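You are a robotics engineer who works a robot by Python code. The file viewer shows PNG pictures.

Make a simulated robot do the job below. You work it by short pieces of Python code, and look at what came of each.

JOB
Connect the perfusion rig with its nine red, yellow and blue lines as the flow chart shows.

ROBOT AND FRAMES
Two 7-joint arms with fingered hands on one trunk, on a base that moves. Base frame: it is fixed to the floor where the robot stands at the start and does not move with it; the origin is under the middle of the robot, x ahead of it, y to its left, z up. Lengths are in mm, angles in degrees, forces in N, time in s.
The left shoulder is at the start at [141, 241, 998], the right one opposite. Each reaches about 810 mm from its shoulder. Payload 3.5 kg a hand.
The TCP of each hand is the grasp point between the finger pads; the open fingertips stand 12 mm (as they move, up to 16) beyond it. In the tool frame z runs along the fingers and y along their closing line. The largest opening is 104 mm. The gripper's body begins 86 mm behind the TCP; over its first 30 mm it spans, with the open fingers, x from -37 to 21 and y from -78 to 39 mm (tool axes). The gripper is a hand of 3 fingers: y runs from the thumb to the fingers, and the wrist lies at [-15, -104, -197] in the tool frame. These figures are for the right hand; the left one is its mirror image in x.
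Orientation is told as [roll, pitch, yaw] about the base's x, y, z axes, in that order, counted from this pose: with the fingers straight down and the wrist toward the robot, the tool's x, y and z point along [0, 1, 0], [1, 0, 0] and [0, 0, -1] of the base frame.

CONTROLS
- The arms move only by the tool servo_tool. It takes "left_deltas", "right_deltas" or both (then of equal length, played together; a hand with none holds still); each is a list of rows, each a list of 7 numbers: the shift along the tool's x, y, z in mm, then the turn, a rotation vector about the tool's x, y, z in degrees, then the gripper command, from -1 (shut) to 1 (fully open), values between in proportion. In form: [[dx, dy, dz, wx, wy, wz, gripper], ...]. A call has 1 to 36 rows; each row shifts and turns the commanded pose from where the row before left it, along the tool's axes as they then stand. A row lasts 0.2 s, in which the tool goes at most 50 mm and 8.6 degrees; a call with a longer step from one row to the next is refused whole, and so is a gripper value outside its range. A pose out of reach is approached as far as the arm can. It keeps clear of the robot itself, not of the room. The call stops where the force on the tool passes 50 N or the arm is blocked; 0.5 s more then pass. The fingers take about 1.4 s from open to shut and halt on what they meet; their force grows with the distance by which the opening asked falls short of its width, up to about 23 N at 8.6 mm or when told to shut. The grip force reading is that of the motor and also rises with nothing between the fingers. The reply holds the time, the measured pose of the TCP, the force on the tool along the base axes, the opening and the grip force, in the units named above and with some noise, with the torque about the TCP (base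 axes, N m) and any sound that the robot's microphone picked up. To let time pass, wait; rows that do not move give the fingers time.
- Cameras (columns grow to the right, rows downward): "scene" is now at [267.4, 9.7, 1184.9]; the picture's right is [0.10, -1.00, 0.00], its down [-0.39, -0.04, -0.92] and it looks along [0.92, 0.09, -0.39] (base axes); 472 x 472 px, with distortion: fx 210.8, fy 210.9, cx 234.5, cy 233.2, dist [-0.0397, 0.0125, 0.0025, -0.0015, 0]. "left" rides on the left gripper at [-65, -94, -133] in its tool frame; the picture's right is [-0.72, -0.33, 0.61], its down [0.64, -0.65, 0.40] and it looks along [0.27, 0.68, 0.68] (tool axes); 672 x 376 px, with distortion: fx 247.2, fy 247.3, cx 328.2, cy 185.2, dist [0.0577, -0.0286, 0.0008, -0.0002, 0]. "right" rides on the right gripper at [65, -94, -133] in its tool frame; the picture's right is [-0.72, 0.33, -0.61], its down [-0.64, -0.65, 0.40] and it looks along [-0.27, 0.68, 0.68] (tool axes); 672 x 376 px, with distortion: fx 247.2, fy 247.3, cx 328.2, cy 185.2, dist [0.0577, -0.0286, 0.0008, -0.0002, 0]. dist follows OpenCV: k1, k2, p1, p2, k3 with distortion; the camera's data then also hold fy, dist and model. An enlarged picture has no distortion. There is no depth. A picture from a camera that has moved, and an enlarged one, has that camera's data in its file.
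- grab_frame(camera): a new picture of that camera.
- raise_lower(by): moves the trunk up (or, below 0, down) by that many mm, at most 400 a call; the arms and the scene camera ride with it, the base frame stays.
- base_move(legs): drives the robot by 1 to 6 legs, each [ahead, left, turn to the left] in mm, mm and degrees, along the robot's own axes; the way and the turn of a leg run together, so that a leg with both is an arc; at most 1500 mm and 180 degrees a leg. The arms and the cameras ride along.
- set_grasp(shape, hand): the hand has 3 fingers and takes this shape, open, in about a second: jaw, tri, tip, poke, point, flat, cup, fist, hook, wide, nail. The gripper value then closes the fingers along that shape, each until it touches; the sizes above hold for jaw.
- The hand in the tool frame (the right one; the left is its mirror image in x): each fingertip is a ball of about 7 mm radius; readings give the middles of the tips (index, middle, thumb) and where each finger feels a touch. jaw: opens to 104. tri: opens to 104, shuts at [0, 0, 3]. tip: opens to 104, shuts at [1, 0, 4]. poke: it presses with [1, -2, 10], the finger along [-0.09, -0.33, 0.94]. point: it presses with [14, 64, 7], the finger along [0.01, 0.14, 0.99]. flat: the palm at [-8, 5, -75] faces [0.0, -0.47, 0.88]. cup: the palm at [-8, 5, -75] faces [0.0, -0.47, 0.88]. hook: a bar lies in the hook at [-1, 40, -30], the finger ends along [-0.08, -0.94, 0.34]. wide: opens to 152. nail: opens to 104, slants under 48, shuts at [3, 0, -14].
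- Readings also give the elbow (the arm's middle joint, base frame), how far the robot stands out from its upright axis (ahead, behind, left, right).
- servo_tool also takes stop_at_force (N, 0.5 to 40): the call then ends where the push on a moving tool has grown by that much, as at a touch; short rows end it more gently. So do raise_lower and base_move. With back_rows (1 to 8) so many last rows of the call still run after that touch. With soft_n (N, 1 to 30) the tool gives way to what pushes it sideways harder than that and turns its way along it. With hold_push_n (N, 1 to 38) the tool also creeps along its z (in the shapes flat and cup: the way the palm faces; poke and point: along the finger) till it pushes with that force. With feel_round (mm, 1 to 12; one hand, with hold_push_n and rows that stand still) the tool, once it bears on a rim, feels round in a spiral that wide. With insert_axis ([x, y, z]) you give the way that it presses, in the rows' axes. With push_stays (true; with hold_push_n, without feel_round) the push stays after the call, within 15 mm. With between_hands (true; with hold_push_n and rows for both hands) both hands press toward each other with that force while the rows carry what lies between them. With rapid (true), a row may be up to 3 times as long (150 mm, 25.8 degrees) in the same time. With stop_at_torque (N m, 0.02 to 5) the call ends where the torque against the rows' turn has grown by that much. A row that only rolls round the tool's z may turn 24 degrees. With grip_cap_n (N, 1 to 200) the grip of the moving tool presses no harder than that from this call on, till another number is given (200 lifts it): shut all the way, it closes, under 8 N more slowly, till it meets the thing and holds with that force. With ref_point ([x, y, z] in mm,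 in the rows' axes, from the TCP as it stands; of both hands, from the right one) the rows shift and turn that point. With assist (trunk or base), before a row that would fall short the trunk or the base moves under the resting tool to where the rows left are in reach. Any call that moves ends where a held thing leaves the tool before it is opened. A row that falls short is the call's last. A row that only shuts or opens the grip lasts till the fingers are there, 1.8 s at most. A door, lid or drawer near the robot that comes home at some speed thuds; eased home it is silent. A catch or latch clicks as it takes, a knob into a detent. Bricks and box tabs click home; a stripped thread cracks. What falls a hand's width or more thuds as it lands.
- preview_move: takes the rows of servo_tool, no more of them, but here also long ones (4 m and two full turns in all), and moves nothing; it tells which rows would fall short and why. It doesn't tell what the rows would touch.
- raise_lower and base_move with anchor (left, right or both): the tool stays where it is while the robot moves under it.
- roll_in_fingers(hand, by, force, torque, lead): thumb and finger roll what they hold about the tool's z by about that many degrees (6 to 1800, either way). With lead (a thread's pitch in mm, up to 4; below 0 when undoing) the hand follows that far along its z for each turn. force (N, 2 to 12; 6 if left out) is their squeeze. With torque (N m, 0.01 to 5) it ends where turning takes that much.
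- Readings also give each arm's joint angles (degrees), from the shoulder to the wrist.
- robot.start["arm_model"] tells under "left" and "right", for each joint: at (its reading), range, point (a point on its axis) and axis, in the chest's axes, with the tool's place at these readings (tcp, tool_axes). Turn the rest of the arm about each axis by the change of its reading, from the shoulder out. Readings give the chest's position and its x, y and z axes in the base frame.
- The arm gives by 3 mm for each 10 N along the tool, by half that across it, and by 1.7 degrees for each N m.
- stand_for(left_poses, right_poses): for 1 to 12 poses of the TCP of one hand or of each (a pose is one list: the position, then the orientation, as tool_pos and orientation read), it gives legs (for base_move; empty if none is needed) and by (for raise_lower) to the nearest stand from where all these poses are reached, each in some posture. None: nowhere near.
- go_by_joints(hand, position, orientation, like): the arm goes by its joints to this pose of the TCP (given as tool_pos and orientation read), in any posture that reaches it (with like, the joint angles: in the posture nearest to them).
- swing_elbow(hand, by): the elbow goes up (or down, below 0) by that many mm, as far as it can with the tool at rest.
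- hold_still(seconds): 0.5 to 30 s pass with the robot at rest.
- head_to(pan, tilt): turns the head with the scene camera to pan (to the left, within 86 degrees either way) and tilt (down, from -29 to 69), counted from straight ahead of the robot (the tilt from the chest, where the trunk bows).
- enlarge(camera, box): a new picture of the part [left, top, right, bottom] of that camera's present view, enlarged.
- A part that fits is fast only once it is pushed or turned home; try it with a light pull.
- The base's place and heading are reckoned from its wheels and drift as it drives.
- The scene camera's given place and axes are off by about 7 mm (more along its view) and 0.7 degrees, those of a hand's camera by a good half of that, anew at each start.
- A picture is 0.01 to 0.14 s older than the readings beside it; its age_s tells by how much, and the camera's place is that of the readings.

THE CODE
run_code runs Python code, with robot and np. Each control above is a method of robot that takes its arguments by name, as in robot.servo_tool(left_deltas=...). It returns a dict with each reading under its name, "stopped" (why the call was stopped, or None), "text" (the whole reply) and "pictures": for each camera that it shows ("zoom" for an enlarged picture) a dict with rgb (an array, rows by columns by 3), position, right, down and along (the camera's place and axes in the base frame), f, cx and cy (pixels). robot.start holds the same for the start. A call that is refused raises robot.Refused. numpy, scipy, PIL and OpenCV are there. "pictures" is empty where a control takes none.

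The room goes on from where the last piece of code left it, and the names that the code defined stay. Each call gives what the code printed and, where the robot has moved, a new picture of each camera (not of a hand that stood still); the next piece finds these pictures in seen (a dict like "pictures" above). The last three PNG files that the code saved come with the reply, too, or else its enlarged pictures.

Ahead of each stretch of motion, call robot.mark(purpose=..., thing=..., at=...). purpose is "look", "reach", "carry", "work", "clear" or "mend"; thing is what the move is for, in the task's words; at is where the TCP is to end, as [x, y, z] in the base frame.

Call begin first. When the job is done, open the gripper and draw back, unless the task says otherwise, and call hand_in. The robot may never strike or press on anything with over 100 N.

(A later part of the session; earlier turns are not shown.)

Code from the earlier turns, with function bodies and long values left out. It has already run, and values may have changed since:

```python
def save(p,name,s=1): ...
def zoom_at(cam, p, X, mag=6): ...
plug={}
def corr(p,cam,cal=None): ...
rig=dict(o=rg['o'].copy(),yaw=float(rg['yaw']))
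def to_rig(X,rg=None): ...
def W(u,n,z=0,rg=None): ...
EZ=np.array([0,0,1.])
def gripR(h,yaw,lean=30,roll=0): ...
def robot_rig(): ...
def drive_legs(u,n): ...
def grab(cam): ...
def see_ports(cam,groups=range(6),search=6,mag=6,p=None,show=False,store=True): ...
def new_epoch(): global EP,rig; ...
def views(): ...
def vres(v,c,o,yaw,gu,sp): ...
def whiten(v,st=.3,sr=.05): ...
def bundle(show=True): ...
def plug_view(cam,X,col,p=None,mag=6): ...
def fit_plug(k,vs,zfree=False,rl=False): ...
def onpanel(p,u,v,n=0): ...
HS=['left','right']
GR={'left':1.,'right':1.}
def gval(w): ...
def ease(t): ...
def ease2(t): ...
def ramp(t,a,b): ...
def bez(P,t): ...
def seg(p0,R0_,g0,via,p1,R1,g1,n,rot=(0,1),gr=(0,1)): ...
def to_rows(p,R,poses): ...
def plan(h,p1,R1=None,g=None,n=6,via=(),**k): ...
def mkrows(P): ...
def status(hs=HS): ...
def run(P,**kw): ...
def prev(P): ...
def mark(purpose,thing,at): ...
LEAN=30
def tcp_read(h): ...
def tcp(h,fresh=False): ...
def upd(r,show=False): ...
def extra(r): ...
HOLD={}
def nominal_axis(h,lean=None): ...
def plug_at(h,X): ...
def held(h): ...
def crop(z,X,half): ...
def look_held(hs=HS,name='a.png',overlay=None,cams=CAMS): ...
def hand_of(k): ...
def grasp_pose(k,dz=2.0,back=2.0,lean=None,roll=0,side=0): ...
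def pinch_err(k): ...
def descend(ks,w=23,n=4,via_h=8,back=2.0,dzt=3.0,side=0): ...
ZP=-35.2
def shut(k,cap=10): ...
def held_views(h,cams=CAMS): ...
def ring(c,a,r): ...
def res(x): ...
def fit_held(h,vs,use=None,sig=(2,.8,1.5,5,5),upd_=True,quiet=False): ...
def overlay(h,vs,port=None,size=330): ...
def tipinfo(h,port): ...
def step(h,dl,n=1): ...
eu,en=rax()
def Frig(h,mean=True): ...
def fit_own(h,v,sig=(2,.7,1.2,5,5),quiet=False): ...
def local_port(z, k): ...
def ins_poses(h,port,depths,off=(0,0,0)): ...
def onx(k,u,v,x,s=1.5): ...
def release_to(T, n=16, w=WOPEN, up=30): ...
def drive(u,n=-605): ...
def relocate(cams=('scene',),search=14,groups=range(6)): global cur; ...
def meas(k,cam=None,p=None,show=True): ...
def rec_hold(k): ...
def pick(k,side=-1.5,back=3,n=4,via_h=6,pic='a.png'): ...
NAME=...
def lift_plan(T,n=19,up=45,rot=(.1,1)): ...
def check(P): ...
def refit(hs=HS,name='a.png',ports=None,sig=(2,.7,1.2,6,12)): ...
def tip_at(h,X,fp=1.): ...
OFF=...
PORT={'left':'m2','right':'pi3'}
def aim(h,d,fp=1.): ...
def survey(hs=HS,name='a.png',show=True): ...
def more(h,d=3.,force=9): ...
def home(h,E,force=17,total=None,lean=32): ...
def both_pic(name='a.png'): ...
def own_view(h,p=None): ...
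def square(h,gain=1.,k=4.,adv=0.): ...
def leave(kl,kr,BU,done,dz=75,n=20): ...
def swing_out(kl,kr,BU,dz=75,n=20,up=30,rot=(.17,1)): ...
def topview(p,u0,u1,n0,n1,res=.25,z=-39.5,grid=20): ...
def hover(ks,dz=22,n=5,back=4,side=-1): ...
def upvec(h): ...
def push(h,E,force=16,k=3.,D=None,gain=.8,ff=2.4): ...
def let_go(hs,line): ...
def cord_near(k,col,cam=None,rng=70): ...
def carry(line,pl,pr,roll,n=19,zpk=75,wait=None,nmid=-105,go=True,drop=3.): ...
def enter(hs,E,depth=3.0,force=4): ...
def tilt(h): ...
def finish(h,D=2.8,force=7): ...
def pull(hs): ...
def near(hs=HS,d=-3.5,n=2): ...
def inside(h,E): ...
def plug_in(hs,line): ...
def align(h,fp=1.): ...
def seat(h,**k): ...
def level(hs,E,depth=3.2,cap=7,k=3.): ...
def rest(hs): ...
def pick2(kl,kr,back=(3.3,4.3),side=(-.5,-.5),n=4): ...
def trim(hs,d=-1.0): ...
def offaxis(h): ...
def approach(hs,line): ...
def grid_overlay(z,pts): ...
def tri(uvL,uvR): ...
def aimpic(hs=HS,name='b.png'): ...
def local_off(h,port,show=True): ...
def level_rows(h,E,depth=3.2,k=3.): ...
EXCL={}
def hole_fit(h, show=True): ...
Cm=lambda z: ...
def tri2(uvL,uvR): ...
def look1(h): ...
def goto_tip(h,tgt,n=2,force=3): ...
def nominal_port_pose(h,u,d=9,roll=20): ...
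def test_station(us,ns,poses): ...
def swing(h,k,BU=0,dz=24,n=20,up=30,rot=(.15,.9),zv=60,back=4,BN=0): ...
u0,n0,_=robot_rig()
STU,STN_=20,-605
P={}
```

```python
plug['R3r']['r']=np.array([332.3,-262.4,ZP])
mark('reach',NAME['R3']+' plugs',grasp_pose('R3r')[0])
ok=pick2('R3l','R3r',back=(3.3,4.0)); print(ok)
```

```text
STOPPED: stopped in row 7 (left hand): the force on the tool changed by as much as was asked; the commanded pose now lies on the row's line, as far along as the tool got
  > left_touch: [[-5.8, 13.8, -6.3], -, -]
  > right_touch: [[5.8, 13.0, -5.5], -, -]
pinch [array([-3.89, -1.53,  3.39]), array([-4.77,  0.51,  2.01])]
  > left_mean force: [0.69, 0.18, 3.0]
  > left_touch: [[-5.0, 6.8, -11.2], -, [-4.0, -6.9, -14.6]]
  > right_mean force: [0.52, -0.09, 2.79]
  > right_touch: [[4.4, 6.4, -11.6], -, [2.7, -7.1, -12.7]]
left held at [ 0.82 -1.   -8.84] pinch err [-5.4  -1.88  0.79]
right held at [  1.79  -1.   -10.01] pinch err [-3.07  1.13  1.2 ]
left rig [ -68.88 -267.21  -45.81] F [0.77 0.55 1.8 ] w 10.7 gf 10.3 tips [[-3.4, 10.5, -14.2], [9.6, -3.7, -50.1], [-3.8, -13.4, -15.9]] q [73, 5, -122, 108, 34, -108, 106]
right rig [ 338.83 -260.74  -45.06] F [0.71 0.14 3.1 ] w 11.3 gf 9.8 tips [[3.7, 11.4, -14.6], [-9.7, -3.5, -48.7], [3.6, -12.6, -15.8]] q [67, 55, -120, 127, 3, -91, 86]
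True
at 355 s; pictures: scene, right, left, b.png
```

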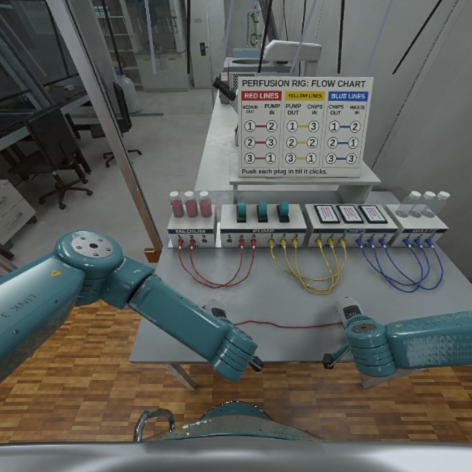

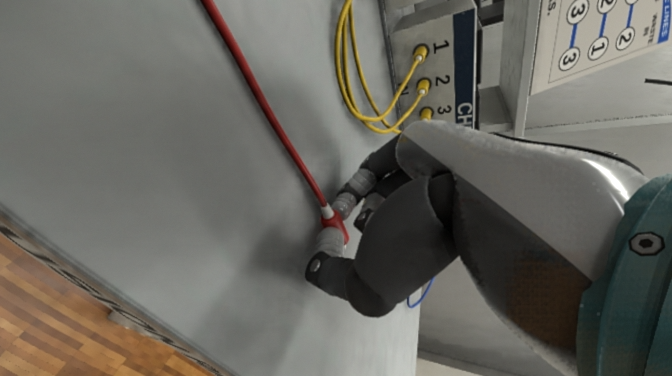

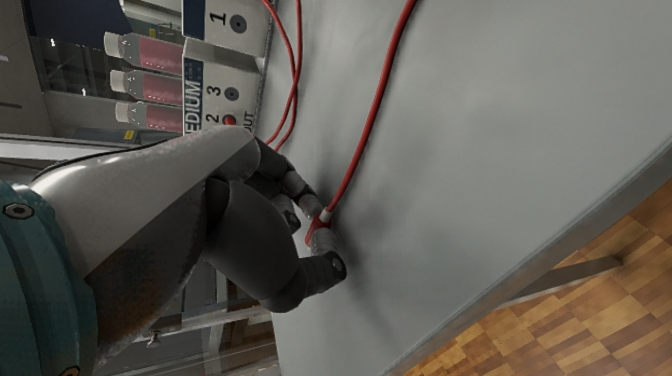

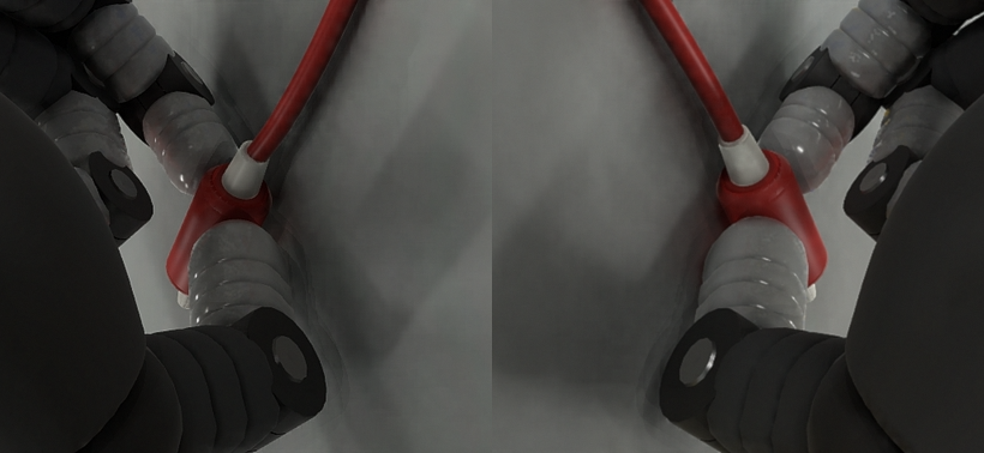

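```python
P={h:[(tcp(h)[0]+EZ*.6,tcp(h)[1],-1)]*2 for h in HS}
r=run(P,grip_cap_n=14); status()
EXCL.clear(); refit(HS,'a.png')
EE=carry('R3','m3','pi1',dict(left=20,right=20),n=25,zpk=115,wait=(80,-24,28),nmid=-115,drop=3.,go=False)
```

```text
> left_touch: [[-5.7, 8.2, -10.1], -, [-3.1, -7.5, -13.4]]
  > right_touch: [[4.6, 7.9, -9.6], -, [3.0, -7.1, -12.8]]
left rig [ -69.01 -266.98  -45.14] F [-0.64  0.81  4.7 ] w 7.9 gf 14.0 tips [[-4.0, 10.9, -14.2], [9.5, -4.2, -57.4], [-3.2, -12.3, -16.2]] q [73, 5, -122, 108, 34, -108, 106]
right rig [ 339.17 -259.85  -44.19] F [2.79 1.77 6.7 ] w 8.0 gf 14.2 tips [[5.6, 10.5, -13.5], [-8.3, -2.3, -57.4], [3.6, -12.6, -15.8]] q [67, 55, -120, 127, 3, -91, 86]
left fit along,y,up,yaw,pitch [-2.    0.47  0.71  1.03  3.61] c [ -0.55  -0.23 -10.46] cost 9.0 cord True
right fit along,y,up,yaw,pitch [-0.58 -0.22  0.24  0.24  3.02] c [  2.17  -1.27 -10.5 ] cost 11.1 cord True
spread 407 173 max turn 5.3 ['every row is in reach']
[ -69.03 -266.62  -38.32] [ 338.88 -259.35  -35.85]
[ -69.2  -262.95  -19.42] [ 335.58 -254.48  -13.04]
[ -69.67 -254.43    4.74] [ 326.75 -243.8    15.06]
[ -70.6  -240.49   32.01] [ 310.6  -227.51   44.69]
[ -72.17 -220.4    59.78] [ 286.1  -206.58   71.57]
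[ -74.72 -192.77   83.56] [ 253.72 -182.68   91.24]
[ -78.54 -157.05   92.73] [ 215.97 -157.96  100.26]
[ -82.43 -123.36   78.28] [ 177.02 -134.35   97.55]
[-85.15 -98.01  53.4 ] [ 141.33 -112.8    84.79]
[-86.87 -77.22  28.25] [112.46 -93.09  65.49]
[-87.84 -58.35   7.17] [ 92.82 -74.15  44.23]
[-88.23 -40.71  -6.9 ] [ 83.47 -55.02  26.72]
[-88.29 -26.25 -12.5 ] [ 81.97 -37.83  19.02]
at 356 s; pictures: scene, right, a.png
```

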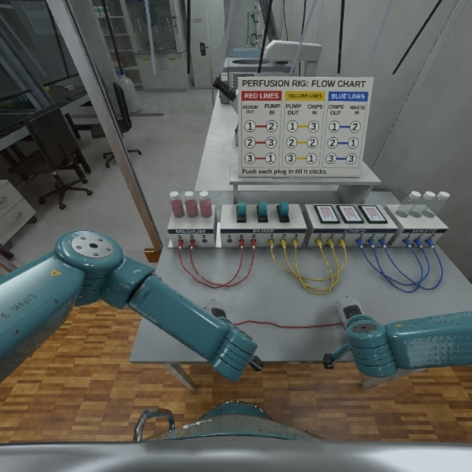

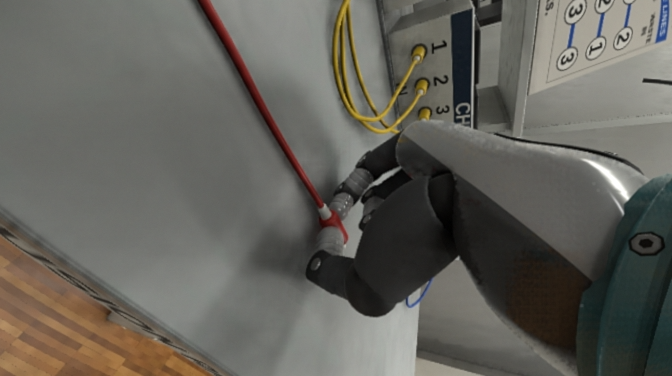

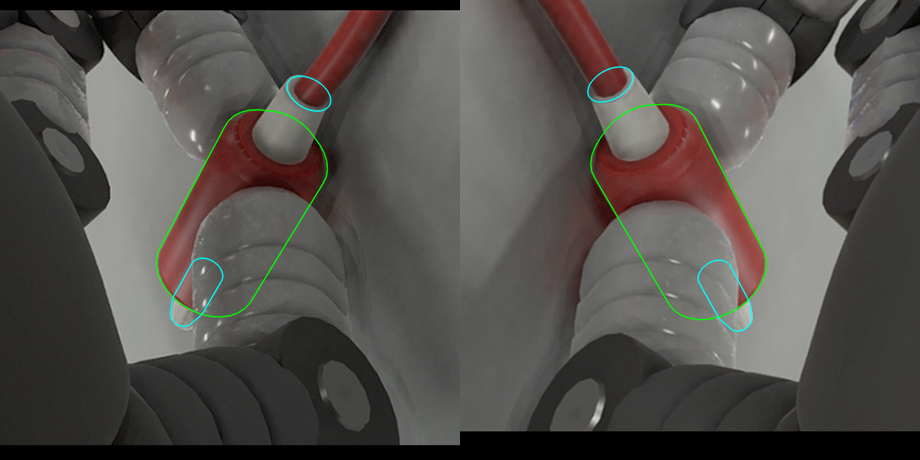

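```python
EE=carry('R3','m3','pi1',dict(left=20,right=20),n=25,zpk=115,wait=(80,-24,28),nmid=-115,drop=3.)
if EE: E=EE; aimpic(['left'])
```

```text
spread 407 173 max turn 5.3 ['every row is in reach']
  > left_touch: [[-3.0, 4.1, -11.1], -, [-2.7, -6.7, -12.7]]
  > right_touch: [[3.4, 5.0, -10.6], -, [2.6, -7.8, -11.3]]
left rig [-89.03 -27.1  -13.72] F [-0.25 -0.33 -0.4 ] w 6.0 gf 10.6 tips [[-4.1, 8.8, -14.7], [8.9, -1.7, -59.0], [-3.4, -11.8, -15.1]] q [92, 19, -125, 76, 78, -26, -33]
right rig [ 81.74 -38.76  16.2 ] F [ 0.24 -0.21 -0.4 ] w 5.5 gf 10.4 tips [[2.8, 8.8, -13.7], [-7.9, -2.2, -59.0], [2.6, -13.4, -15.6]] q [92, 17, -118, 80, 72, -34, -27]
left fit along,y,up,yaw,pitch [-1.88  0.23  0.32  0.91 12.65] c [ -0.65  -1.27 -10.06] cost 7.2 cord True
right fit along,y,up,yaw,pitch [-0.29  0.02 -0.51 -2.68 12.36] c [ 2.29 -2.28 -9.71] cost 6.6 cord True
left tip error u,n,z [ -0.17 -11.69  -0.09] axis u,z deg [ 4.64 11.2 ]
right tip error u,n,z [ 79.78 -26.43  29.14] axis u,z deg [-1.69 12.14]
at 361 s; pictures: scene, right, left, a.png, b.png
```

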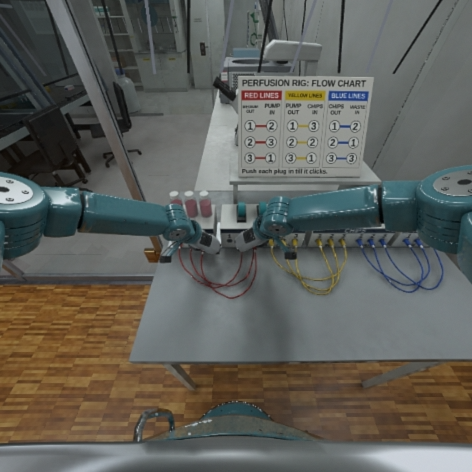

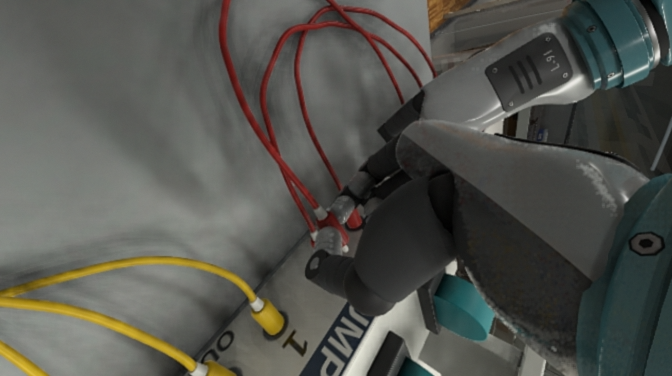

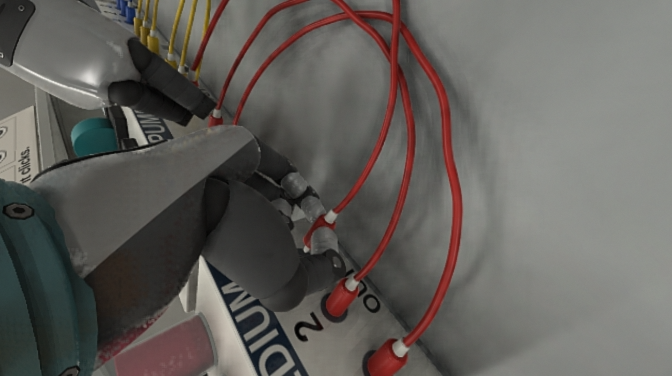

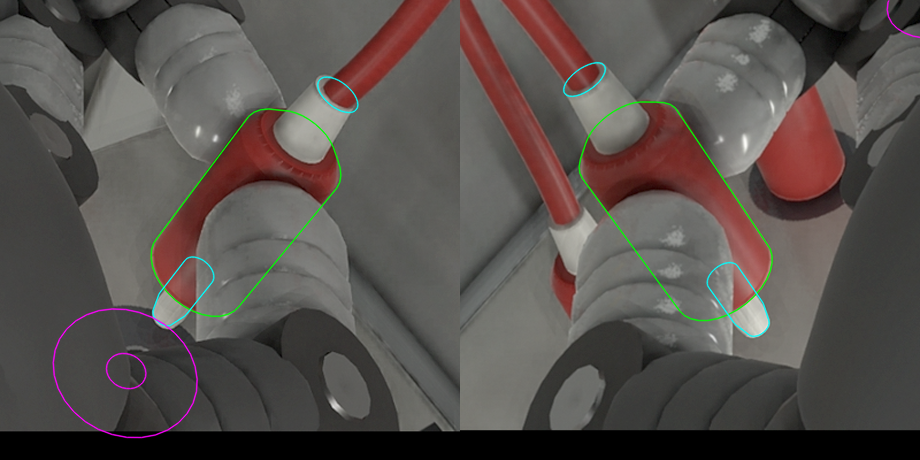

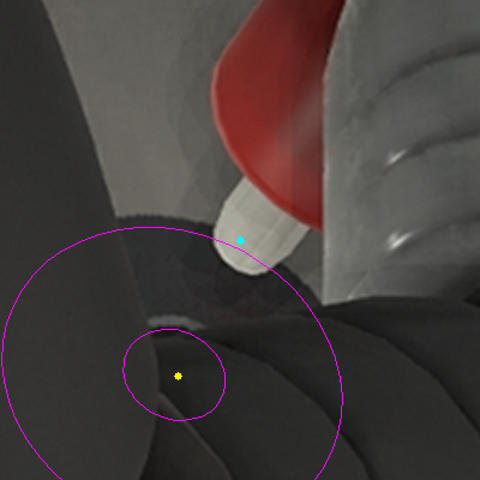

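```python
mark('work',NAME['R3']+' into its ports',aim('left',9,0)[0])
goto_tip('left',(-.2,-4.8,.1),n=3); status(['left']); look1('left'); aimpic(['left'])
```

```text
> left_touch: [[-2.5, 5.6, -11.0], -, [-2.5, -6.6, -11.8]]
  > right_touch: [[2.6, 4.2, -11.0], -, [2.9, -8.8, -11.2]]
left rig [-90.24 -19.01 -13.49] F [ 0.63 -0.05  0.  ] w 6.0 gf 10.1 tips [[-4.1, 8.8, -14.7], [8.9, -1.7, -59.0], [-3.4, -11.8, -15.1]] q [91, 18, -125, 73, 81, -26, -38]
left fit along,y,up,yaw,pitch [-1.87  0.21  0.35  0.64 13.07] c [ -0.62  -1.29 -10.08] cost 7.4 cord True
left tip error u,n,z [-0.66 -3.8  -0.01] axis u,z deg [ 4.43 11.7 ]
left hole [-1.25 -0.27 -1.31] was [-1.45 -0.27 -0.81] score 682
left E [-0.86 -3.8   0.49] tilt 12.6
at 362 s; pictures: scene, left, a.png, b.png
```

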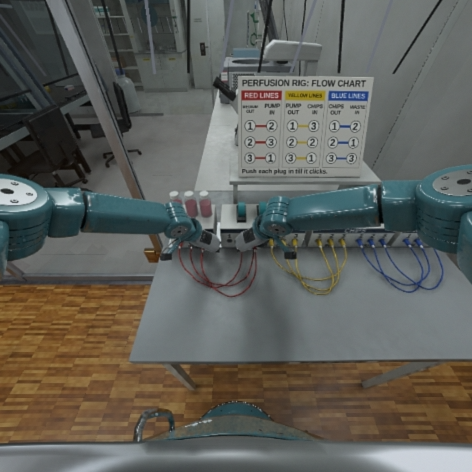

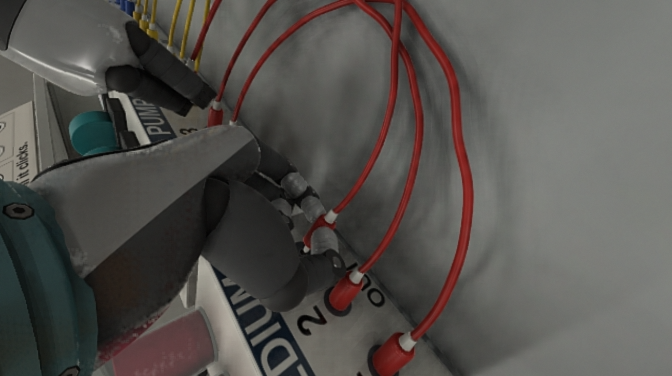

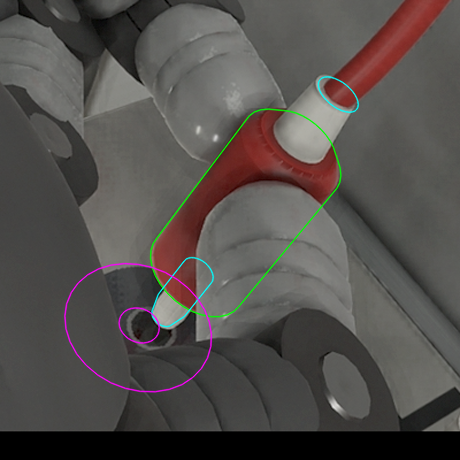

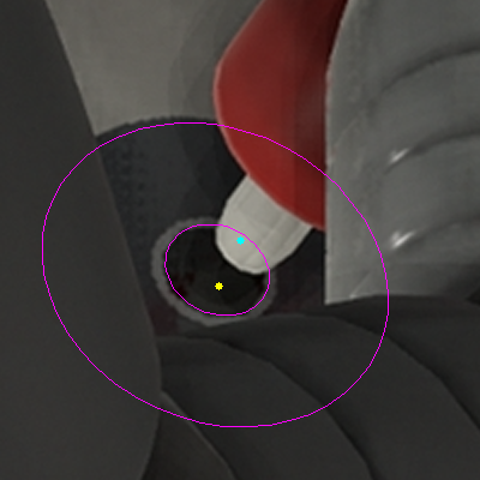

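```python
goto_tip('left',(-.5,1.3,.3),n=4,force=3.5); status(['left']); look1('left'); aimpic(['left'])
```

```text
> left_touch: [[-2.9, 4.7, -11.2], -, [-2.4, -6.4, -11.0]]
  > right_touch: [[3.2, 4.3, -10.9], -, [2.7, -8.1, -11.1]]
left rig [-88.98 -13.72 -16.07] F [-0.7 -2.2 -0.9] w 6.4 gf 14.0 tips [[-4.1, 8.8, -14.7], [8.9, -1.7, -59.0], [-3.4, -11.8, -15.1]] q [90, 18, -124, 71, 83, -26, -40]
left fit along,y,up,yaw,pitch [-2.24 -0.12  0.43 -1.87 19.61] c [ -0.9   -1.62 -10.33] cost 8.9 cord True
left tip error u,n,z [-0.05  0.76  0.49] axis u,z deg [ 4.19 17.87]
left hole [-1.16 -0.49 -1.94] was [-1.16 -0.49 -1.44] score 570
left E [-0.05  0.76  0.99] tilt 18.7
at 364 s; pictures: scene, left, a.png, b.png
```

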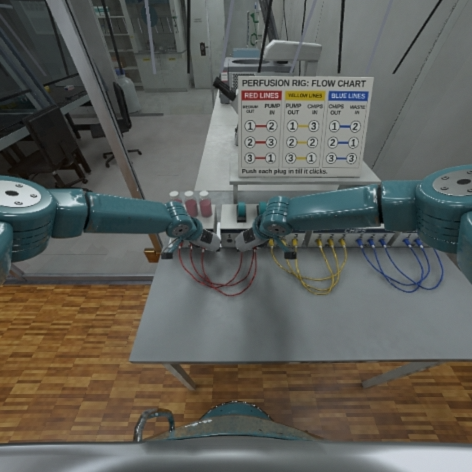

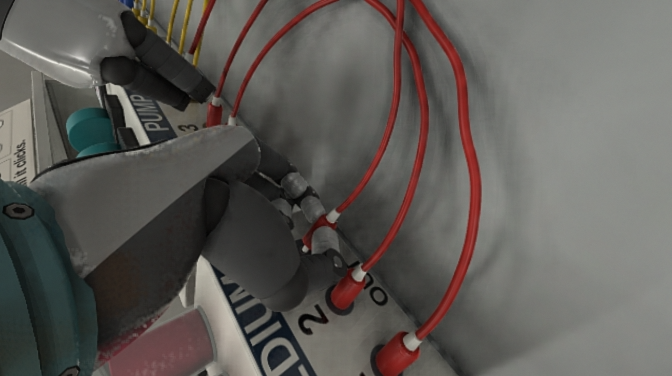

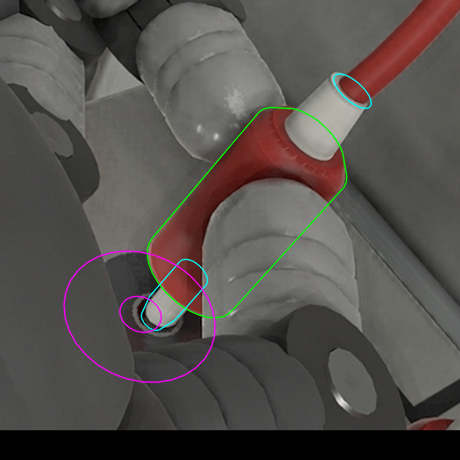

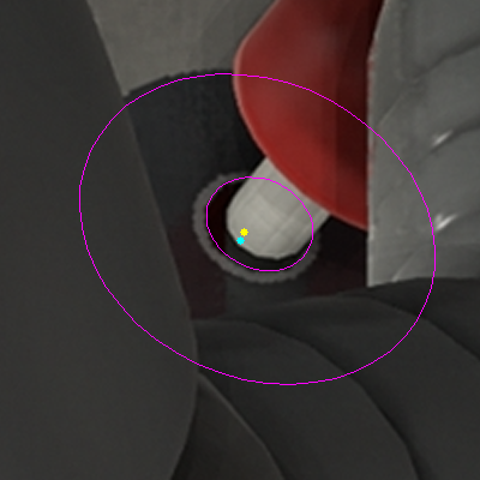

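```python
h='left'; E[h]=np.array([0,.6,0])
r=run({h:level_rows(h,E,depth=3.4)},grip_cap_n=7); status([h])
HOLD[h]['a']=nominal_axis(h)*.85+HOLD[h]['a']*.15; HOLD[h]['a']/=np.linalg.norm(HOLD[h]['a'])
look1(h); print(inside(h,E)); aimpic([h])
```

```text
> left_touch: [[-0.9, 5.4, -9.3], -, [-3.1, -7.1, -11.2]]
  > right_touch: [[3.3, 3.5, -11.0], -, [3.5, -8.2, -12.2]]
left rig [-86.94 -13.95  -7.98] F [ 1.23 -4.08 -2.  ] w 6.9 gf 6.8 tips [[-3.0, 10.3, -12.9], [8.9, -1.7, -59.0], [-2.5, -12.3, -14.6]] q [91, 18, -124, 72, 84, -27, -41]
left fit along,y,up,yaw,pitch [-2.27 -0.06 -0.99  0.86  4.82] c [-1.64 -1.06 -9.12] cost 7.6 cord True
left tip error u,n,z [0.01 1.95 0.34] axis u,z deg [2.05 3.88]
left hole [ 0.09 -0.89 -0.04] was [ 0.09 -0.89  0.16] score 521
left E [0.01 1.95 0.54] tilt 4.4
True
at 365 s; pictures: scene, left, a.png, b.png
```

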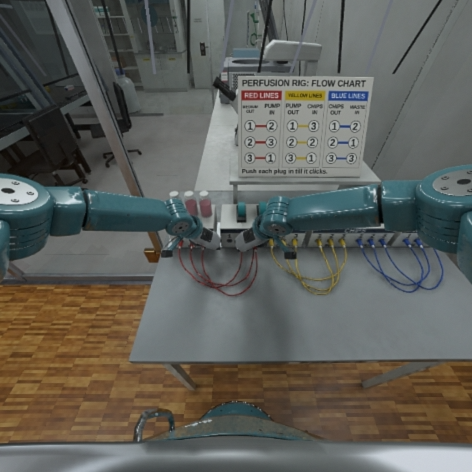

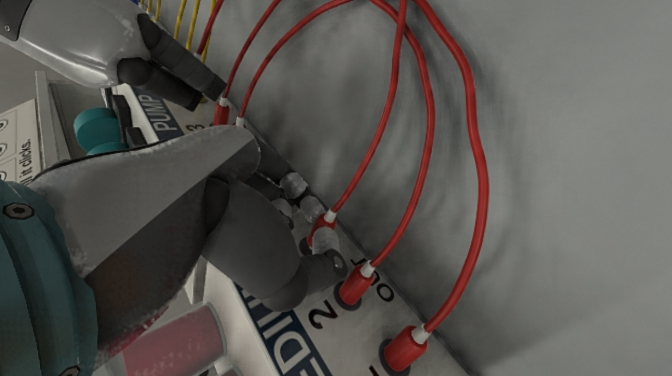

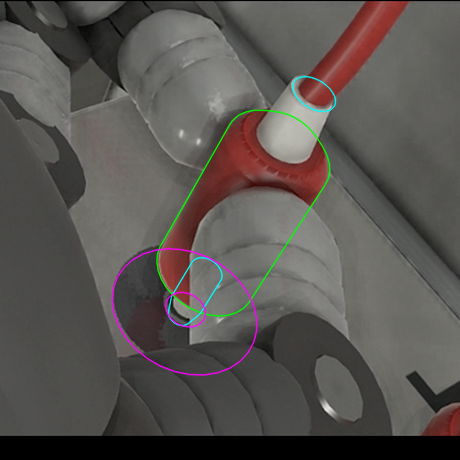

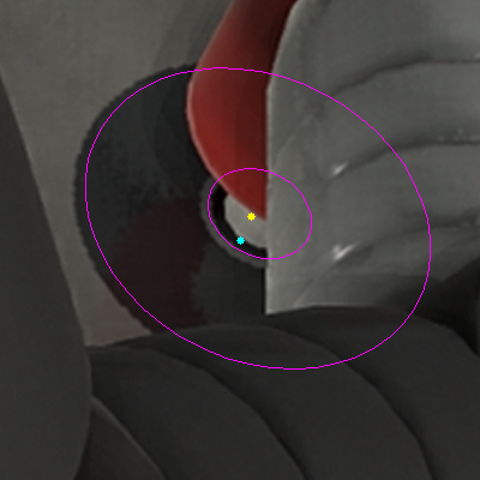

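```python
print(seat('left',gain=.6))
```

```text
> left_touch: [[-1.8, 5.3, -9.7], -, [-3.3, -6.6, -8.8]]
  > right_touch: [[4.7, 4.0, -11.3], -, [3.4, -7.8, -12.2]]
  > heard: snap
left push 10.7 F [-0.64 -6.77 -3.2 ] pinch [  1.41 -13.53   3.01] gf 22.7 CLICK
  > left_touch: [[-1.4, 5.2, -8.8], -, [-3.6, -6.6, -8.6]]
  > right_touch: [[4.1, 3.8, -10.8], -, [3.0, -8.0, -11.9]]
  > left_touch: [[-2.4, 5.5, -9.0], -, [-2.4, -6.7, -8.9]]
  > right_touch: [[3.8, 4.5, -10.6], -, [3.5, -7.8, -11.6]]
left pull [-1.2   3.64 -1.3 ] pinch [ -0.76 -14.76   2.47]
True
at 368 s; pictures: scene, left
```

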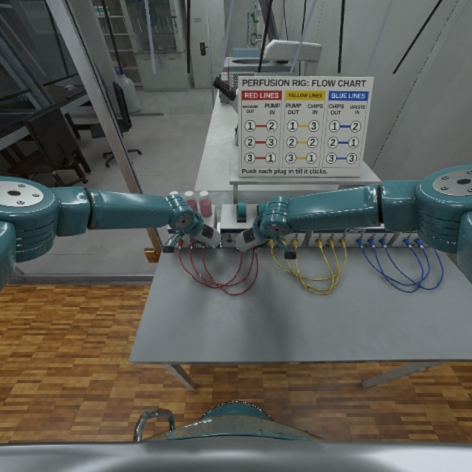

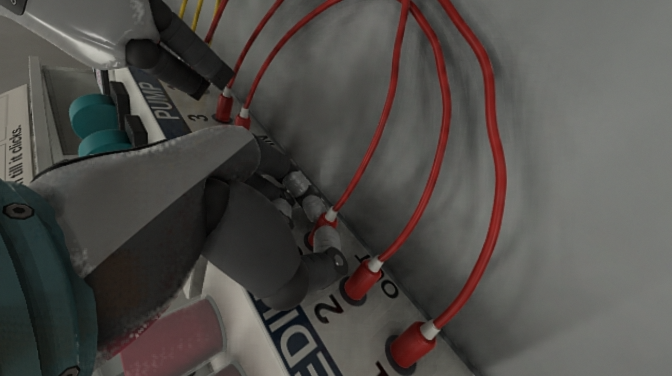

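```python
EXCL['right']=[]; refit(['right'],'a.png',PORT)
p,R=tcp('left'); u_=R@np.array([0,0,-1.])
tL=W(-215,-215,150); RL=gripR('left',rig['yaw'],LEAN,0)
let_go(['left'],'R3')
p,R=tcp('left')
P={'left':seg(p,R,GR['left'],[p+u_*30,p+u_*66,W(-120,-130,115)],tL,RL,1.,17,rot=(.2,1),gr=(.45,1))}
OFF['right']=np.array([0.5,0,-.7]); t,R=aim('right',-9,0.); p0,R0_=tcp('right')
P['right']=[(p0,R0_,-1)]*5+seg(p0,R0_,-1,[t-en*14+EZ*26],t,R,-1,12)
for a,b in list(zip(P['left'],P['right']))[::2]: print(to_rig(a[0]),to_rig(b[0]),round(a[2],2))
mark('carry',NAME['R3']+' right plug to its port',t)
if check(P):
    r=run(P); status()
    if not r['stopped']: E.update(survey(['right'],show=True)); aimpic(['right'])
```

```text
right fit along,y,up,yaw,pitch [-0.73  0.04 -0.52  2.61 14.  ] c [ 2.69 -2.61 -9.93] cost 23.5 cord True
  > left_mean force: [-0.21, 0.28, -0.2]
  > right_mean force: [-0.2, -0.12, -0.1]
  > right_touch: [[3.9, 4.1, -11.8], -, [2.5, -8.1, -11.7]]
[-84.64 -13.05   0.43] [ 81.43 -39.12  16.11] -0.62
[-81.21 -28.6   22.86] [ 81.43 -39.12  16.11] -0.62
[-87.82 -54.16  49.28] [ 81.43 -39.12  16.11] -0.62
[-104.02  -85.51   75.07] [ 71.17 -38.66  15.6 ] -0.62
[-126.52 -118.75   98.38] [ 54.82 -37.59  14.19] -0.38
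[-152.15 -150.82  118.08] [ 35.64 -35.58  11.11] -0.04
[-177.76 -179.03  133.38] [ 17.39 -32.08   5.25] 0.31
[-199.92 -201.09  143.99] [  5.34 -26.74  -4.25] 0.65
[-215. -215.  150.] [  2.78 -22.04 -12.89] 1.0
spread 333 163 max turn 1.9 ['every row is in reach']
  > right_touch: [[4.0, 4.0, -12.2], -, [3.8, -8.2, -11.4]]
left rig [-212.6  -216.87  152.  ] F [-0.78  0.21 -0.2 ] w 99.1 gf 0.0 tips [[0.0, 57.6, 1.8], [8.6, -4.9, -47.2], [-0.4, -57.6, 1.4]] q [117, 82, -126, 135, 87, -32, -49]
right rig [  1.43 -21.44 -11.35] F [ 0.28 -0.11  0.1 ] w 5.7 gf 10.0 tips [[4.9, 7.8, -13.4], [-7.9, -2.2, -59.0], [4.1, -13.0, -14.8]] q [85, 0, -116, 59, 75, -35, -30]
right fit along,y,up,yaw,pitch [-1.13  0.06 -1.02  0.72 14.42] c [ 3.28 -2.54 -9.69] cost 7.7 cord True
    pi2 (array([0.61, 0.55]), 64, 25.0)
right pi1 offset u,n,z [0.55 0.29 0.34]
right tip error u,n,z [-0.74 -9.12  0.36] axis u,z deg [-4.05 13.4 ]
at 374 s; pictures: scene, right, left, a.png, b.png
```

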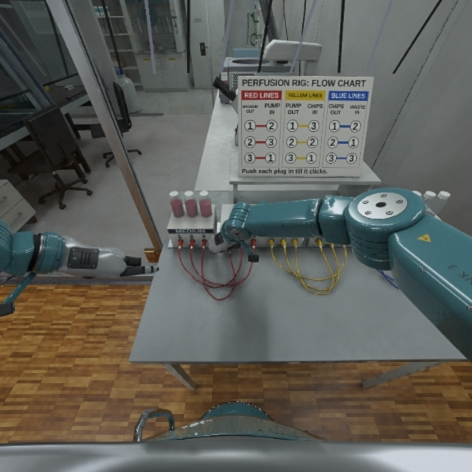

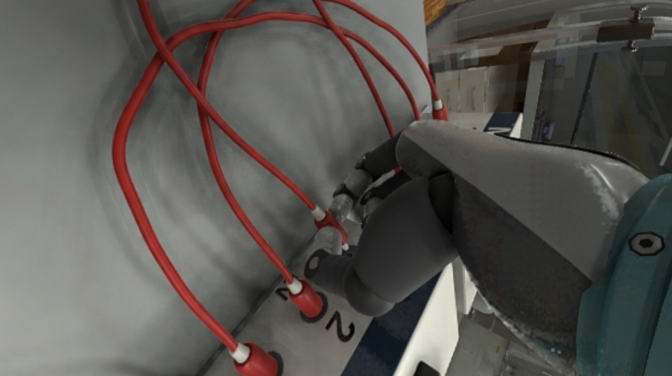

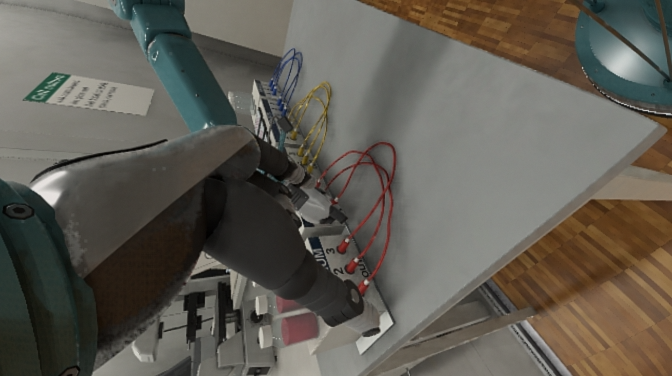

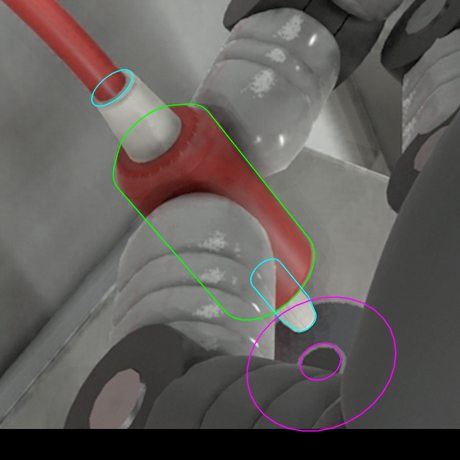

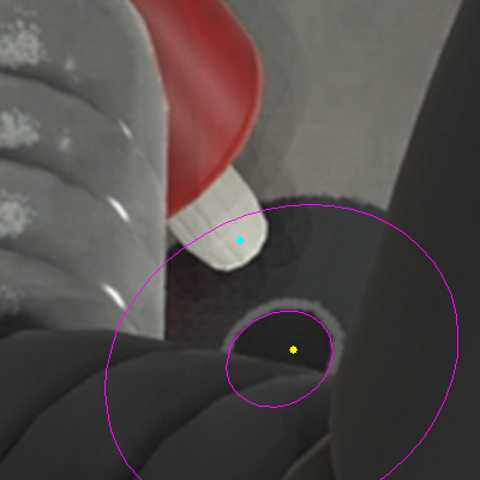

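```python
mark('work',NAME['R3']+' into its ports',aim('right',9,0)[0])
goto_tip('right',(.1,-3.9,0),n=3); status(['right']); look1('right'); aimpic(['right'])
```

```text
> right_touch: [[3.9, 3.3, -11.4], -, [4.1, -7.8, -10.9]]
right rig [  3.44 -17.01 -11.27] F [-1.05  0.33  0.3 ] w 5.7 gf 10.3 tips [[4.9, 7.8, -13.4], [-7.9, -2.2, -59.0], [4.1, -13.0, -14.8]] q [85, 0, -116, 57, 76, -35, -32]
right fit along,y,up,yaw,pitch [-1.21 -0.08 -0.88  0.45 13.9 ] c [ 3.28 -2.68 -9.85] cost 6.9 cord True
right tip error u,n,z [ 0.43 -3.94  0.05] axis u,z deg [-3.56 13.09]
right hole [ 3.46 -0.5  -0.41] was [ 1.66 -0.5   0.79] score 145
right E [ 0.43 -3.94  0.05] tilt 13.7
at 375 s; pictures: scene, right, left, a.png, b.png
```

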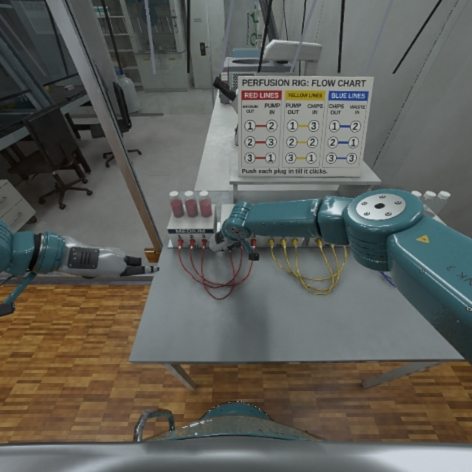

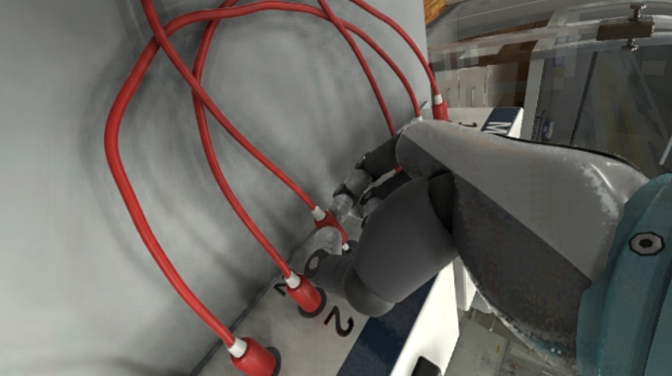

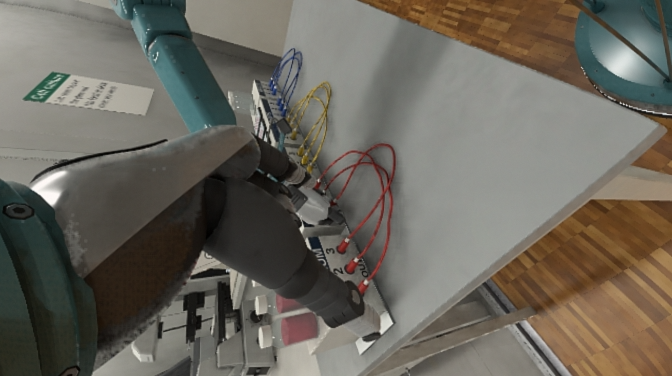

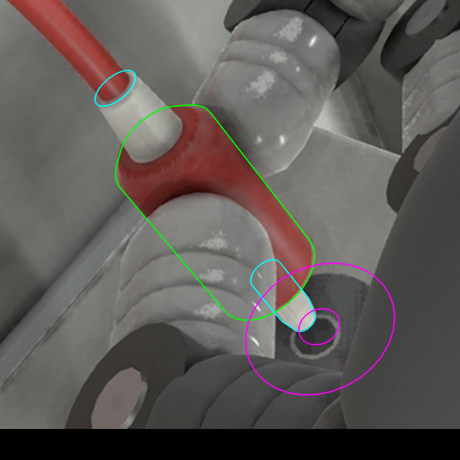

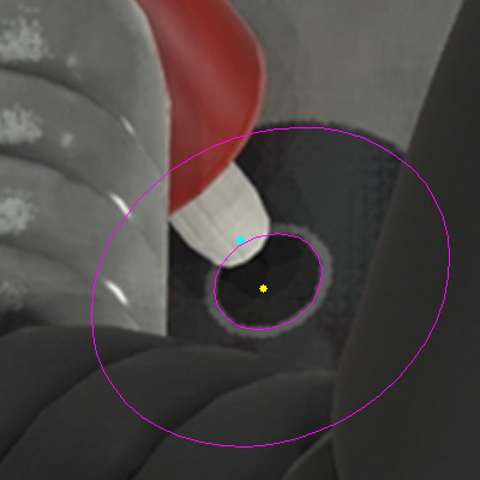

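```python
goto_tip('right',(.2,2.0,0),n=4,force=3.5); status(['right']); E.update(survey(['right'],show=False)); print(tilt('right')); aimpic(['right'])
```

```text
> right_touch: [[3.9, 4.1, -10.4], -, [2.5, -7.7, -10.7]]
right rig [  3.45 -10.93 -11.72] F [-0.37 -1.15 -0.9 ] w 5.7 gf 10.2 tips [[4.9, 7.8, -13.4], [-7.9, -2.2, -59.0], [4.1, -13.0, -14.8]] q [84, -1, -115, 55, 78, -35, -35]
right fit along,y,up,yaw,pitch [-1.38 -0.16 -0.98  0.87 15.45] c [ 3.48 -2.76 -9.85] cost 7.7 cord True
right tip error u,n,z [0.02 0.71 0.61] axis u,z deg [-4.44 14.26]
15.105343776659206
at 376 s; pictures: scene, right, a.png, b.png
```

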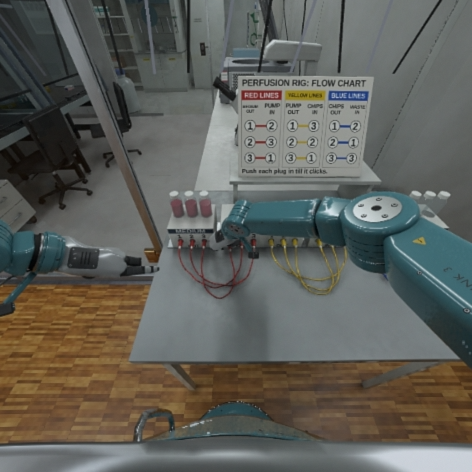

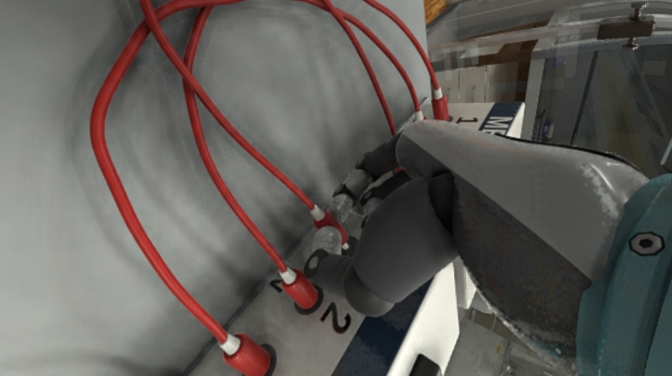

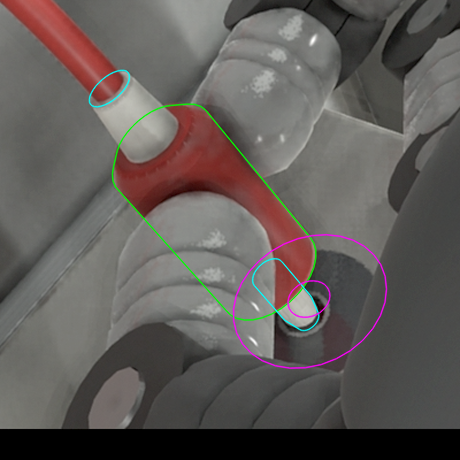

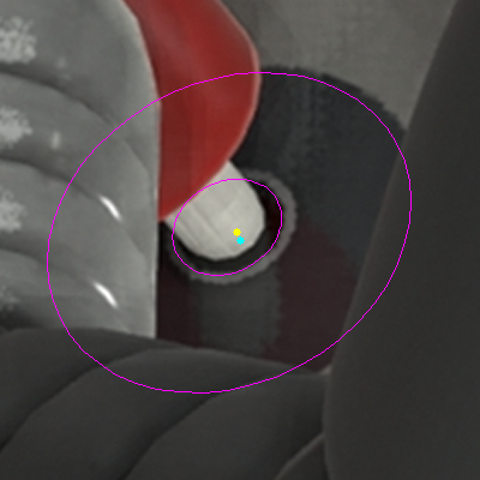

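```python
h='right'; E[h]=np.array([0,.8,0])
r=run({h:level_rows(h,E,depth=3.4)},grip_cap_n=7); status([h])
HOLD[h]['a']=nominal_axis(h)*.85+HOLD[h]['a']*.15; HOLD[h]['a']/=np.linalg.norm(HOLD[h]['a'])
look1(h); print(inside(h,E)); aimpic([h])
if inside(h,E) and tilt(h)<7: print(seat(h,gain=.6))
```

```text
> right_touch: [[1.5, 3.8, -9.7], -, [3.4, -8.8, -9.3]]
right rig [ 1.05 -7.91 -7.37] F [ 0.26 -3.03 -0.3 ] w 6.2 gf 7.1 tips [[4.5, 9.5, -13.9], [-7.9, -2.2, -59.0], [5.5, -12.9, -13.7]] q [84, -1, -114, 54, 79, -35, -36]
right fit along,y,up,yaw,pitch [-1.89 -0.63 -3.05  1.07  5.6 ] c [ 4.95 -2.33 -8.31] cost 11.0 cord True
right tip error u,n,z [-0.38  3.52 -0.17] axis u,z deg [-1.48  5.42]
right hole [1.05 0.97 0.14] was [ 1.25  0.97 -0.06] score 354
right E [-0.18  3.52 -0.37] tilt 5.6
True
  > right_touch: [[3.7, 3.7, -8.7], [-16.4, 19.1, -28.5], [4.6, -8.4, -7.7]]
  > heard: snap
right push 10.2 F [  0.9  -11.41  -3.9 ] pinch [ -3.67 -10.57   5.93] gf 23.0 CLICK
  > right_touch: [[-0.9, 3.5, -8.3], -, [0.5, -8.1, -7.0]]
right pull [-2.09  2.27 -1.9 ] pinch [ -1.86 -11.82   5.49]
True
at 379 s; pictures: scene, right, a.png, b.png
```

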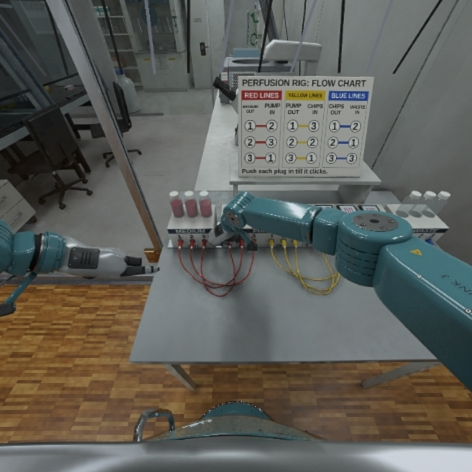

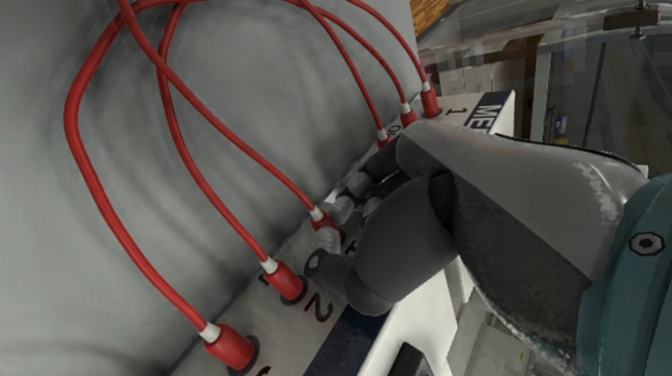

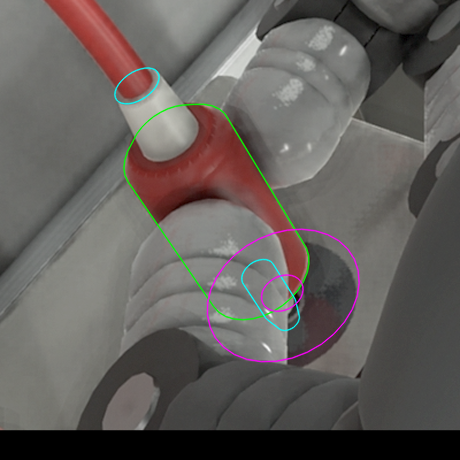

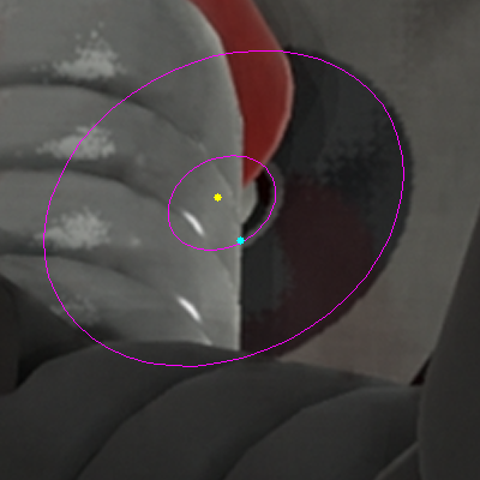

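```python
let_go(['right'],'R3')
p,R=tcp('right'); u_=R@np.array([0,0,-1.])
tR=W(250,-235,150); RR=gripR('right',rig['yaw'],LEAN,0)
P={'right':seg(p,R,GR['right'],[p+u_*30,p+u_*66,W(60,-140,120)],tR,RR,1.,16,rot=(.2,1),gr=(.45,1))}
mark('clear',NAME['R3'],tR)
if check(P):
    r=run(P); status()
p_=corr(grab('scene'),'scene')
for nm,u in (('a',-40),('b',260),('c',560)):
    save(zoom_at('scene',p_,W(u,-60,-10),3.6),nm+'.png',2)
```

```text
> left_mean force: [0.08, -0.02, -0.09]
  > right_mean force: [0.86, 0.51, -0.39]
spread 0 0 max turn 2.1 ['every row is in reach']
left rig [-212.87 -216.81  150.37] F [-1.12  0.68  0.5 ] w 103.8 gf 0.1 tips [[0.0, 57.6, 1.8], [8.6, -4.9, -47.2], [0.0, -58.6, 2.1]] q [117, 82, -126, 135, 87, -32, -49]
right rig [ 246.99 -236.02  149.92] F [ 0.   0.  -0.4] w 92.7 gf 0.1 tips [[-0.6, 56.1, 3.0], [-8.5, -4.1, -47.1], [0.1, -56.9, 2.1]] q [86, 86, -94, 140, 82, -36, -47]
at 384 s; pictures: scene, right, a.png, b.png, c.png
```

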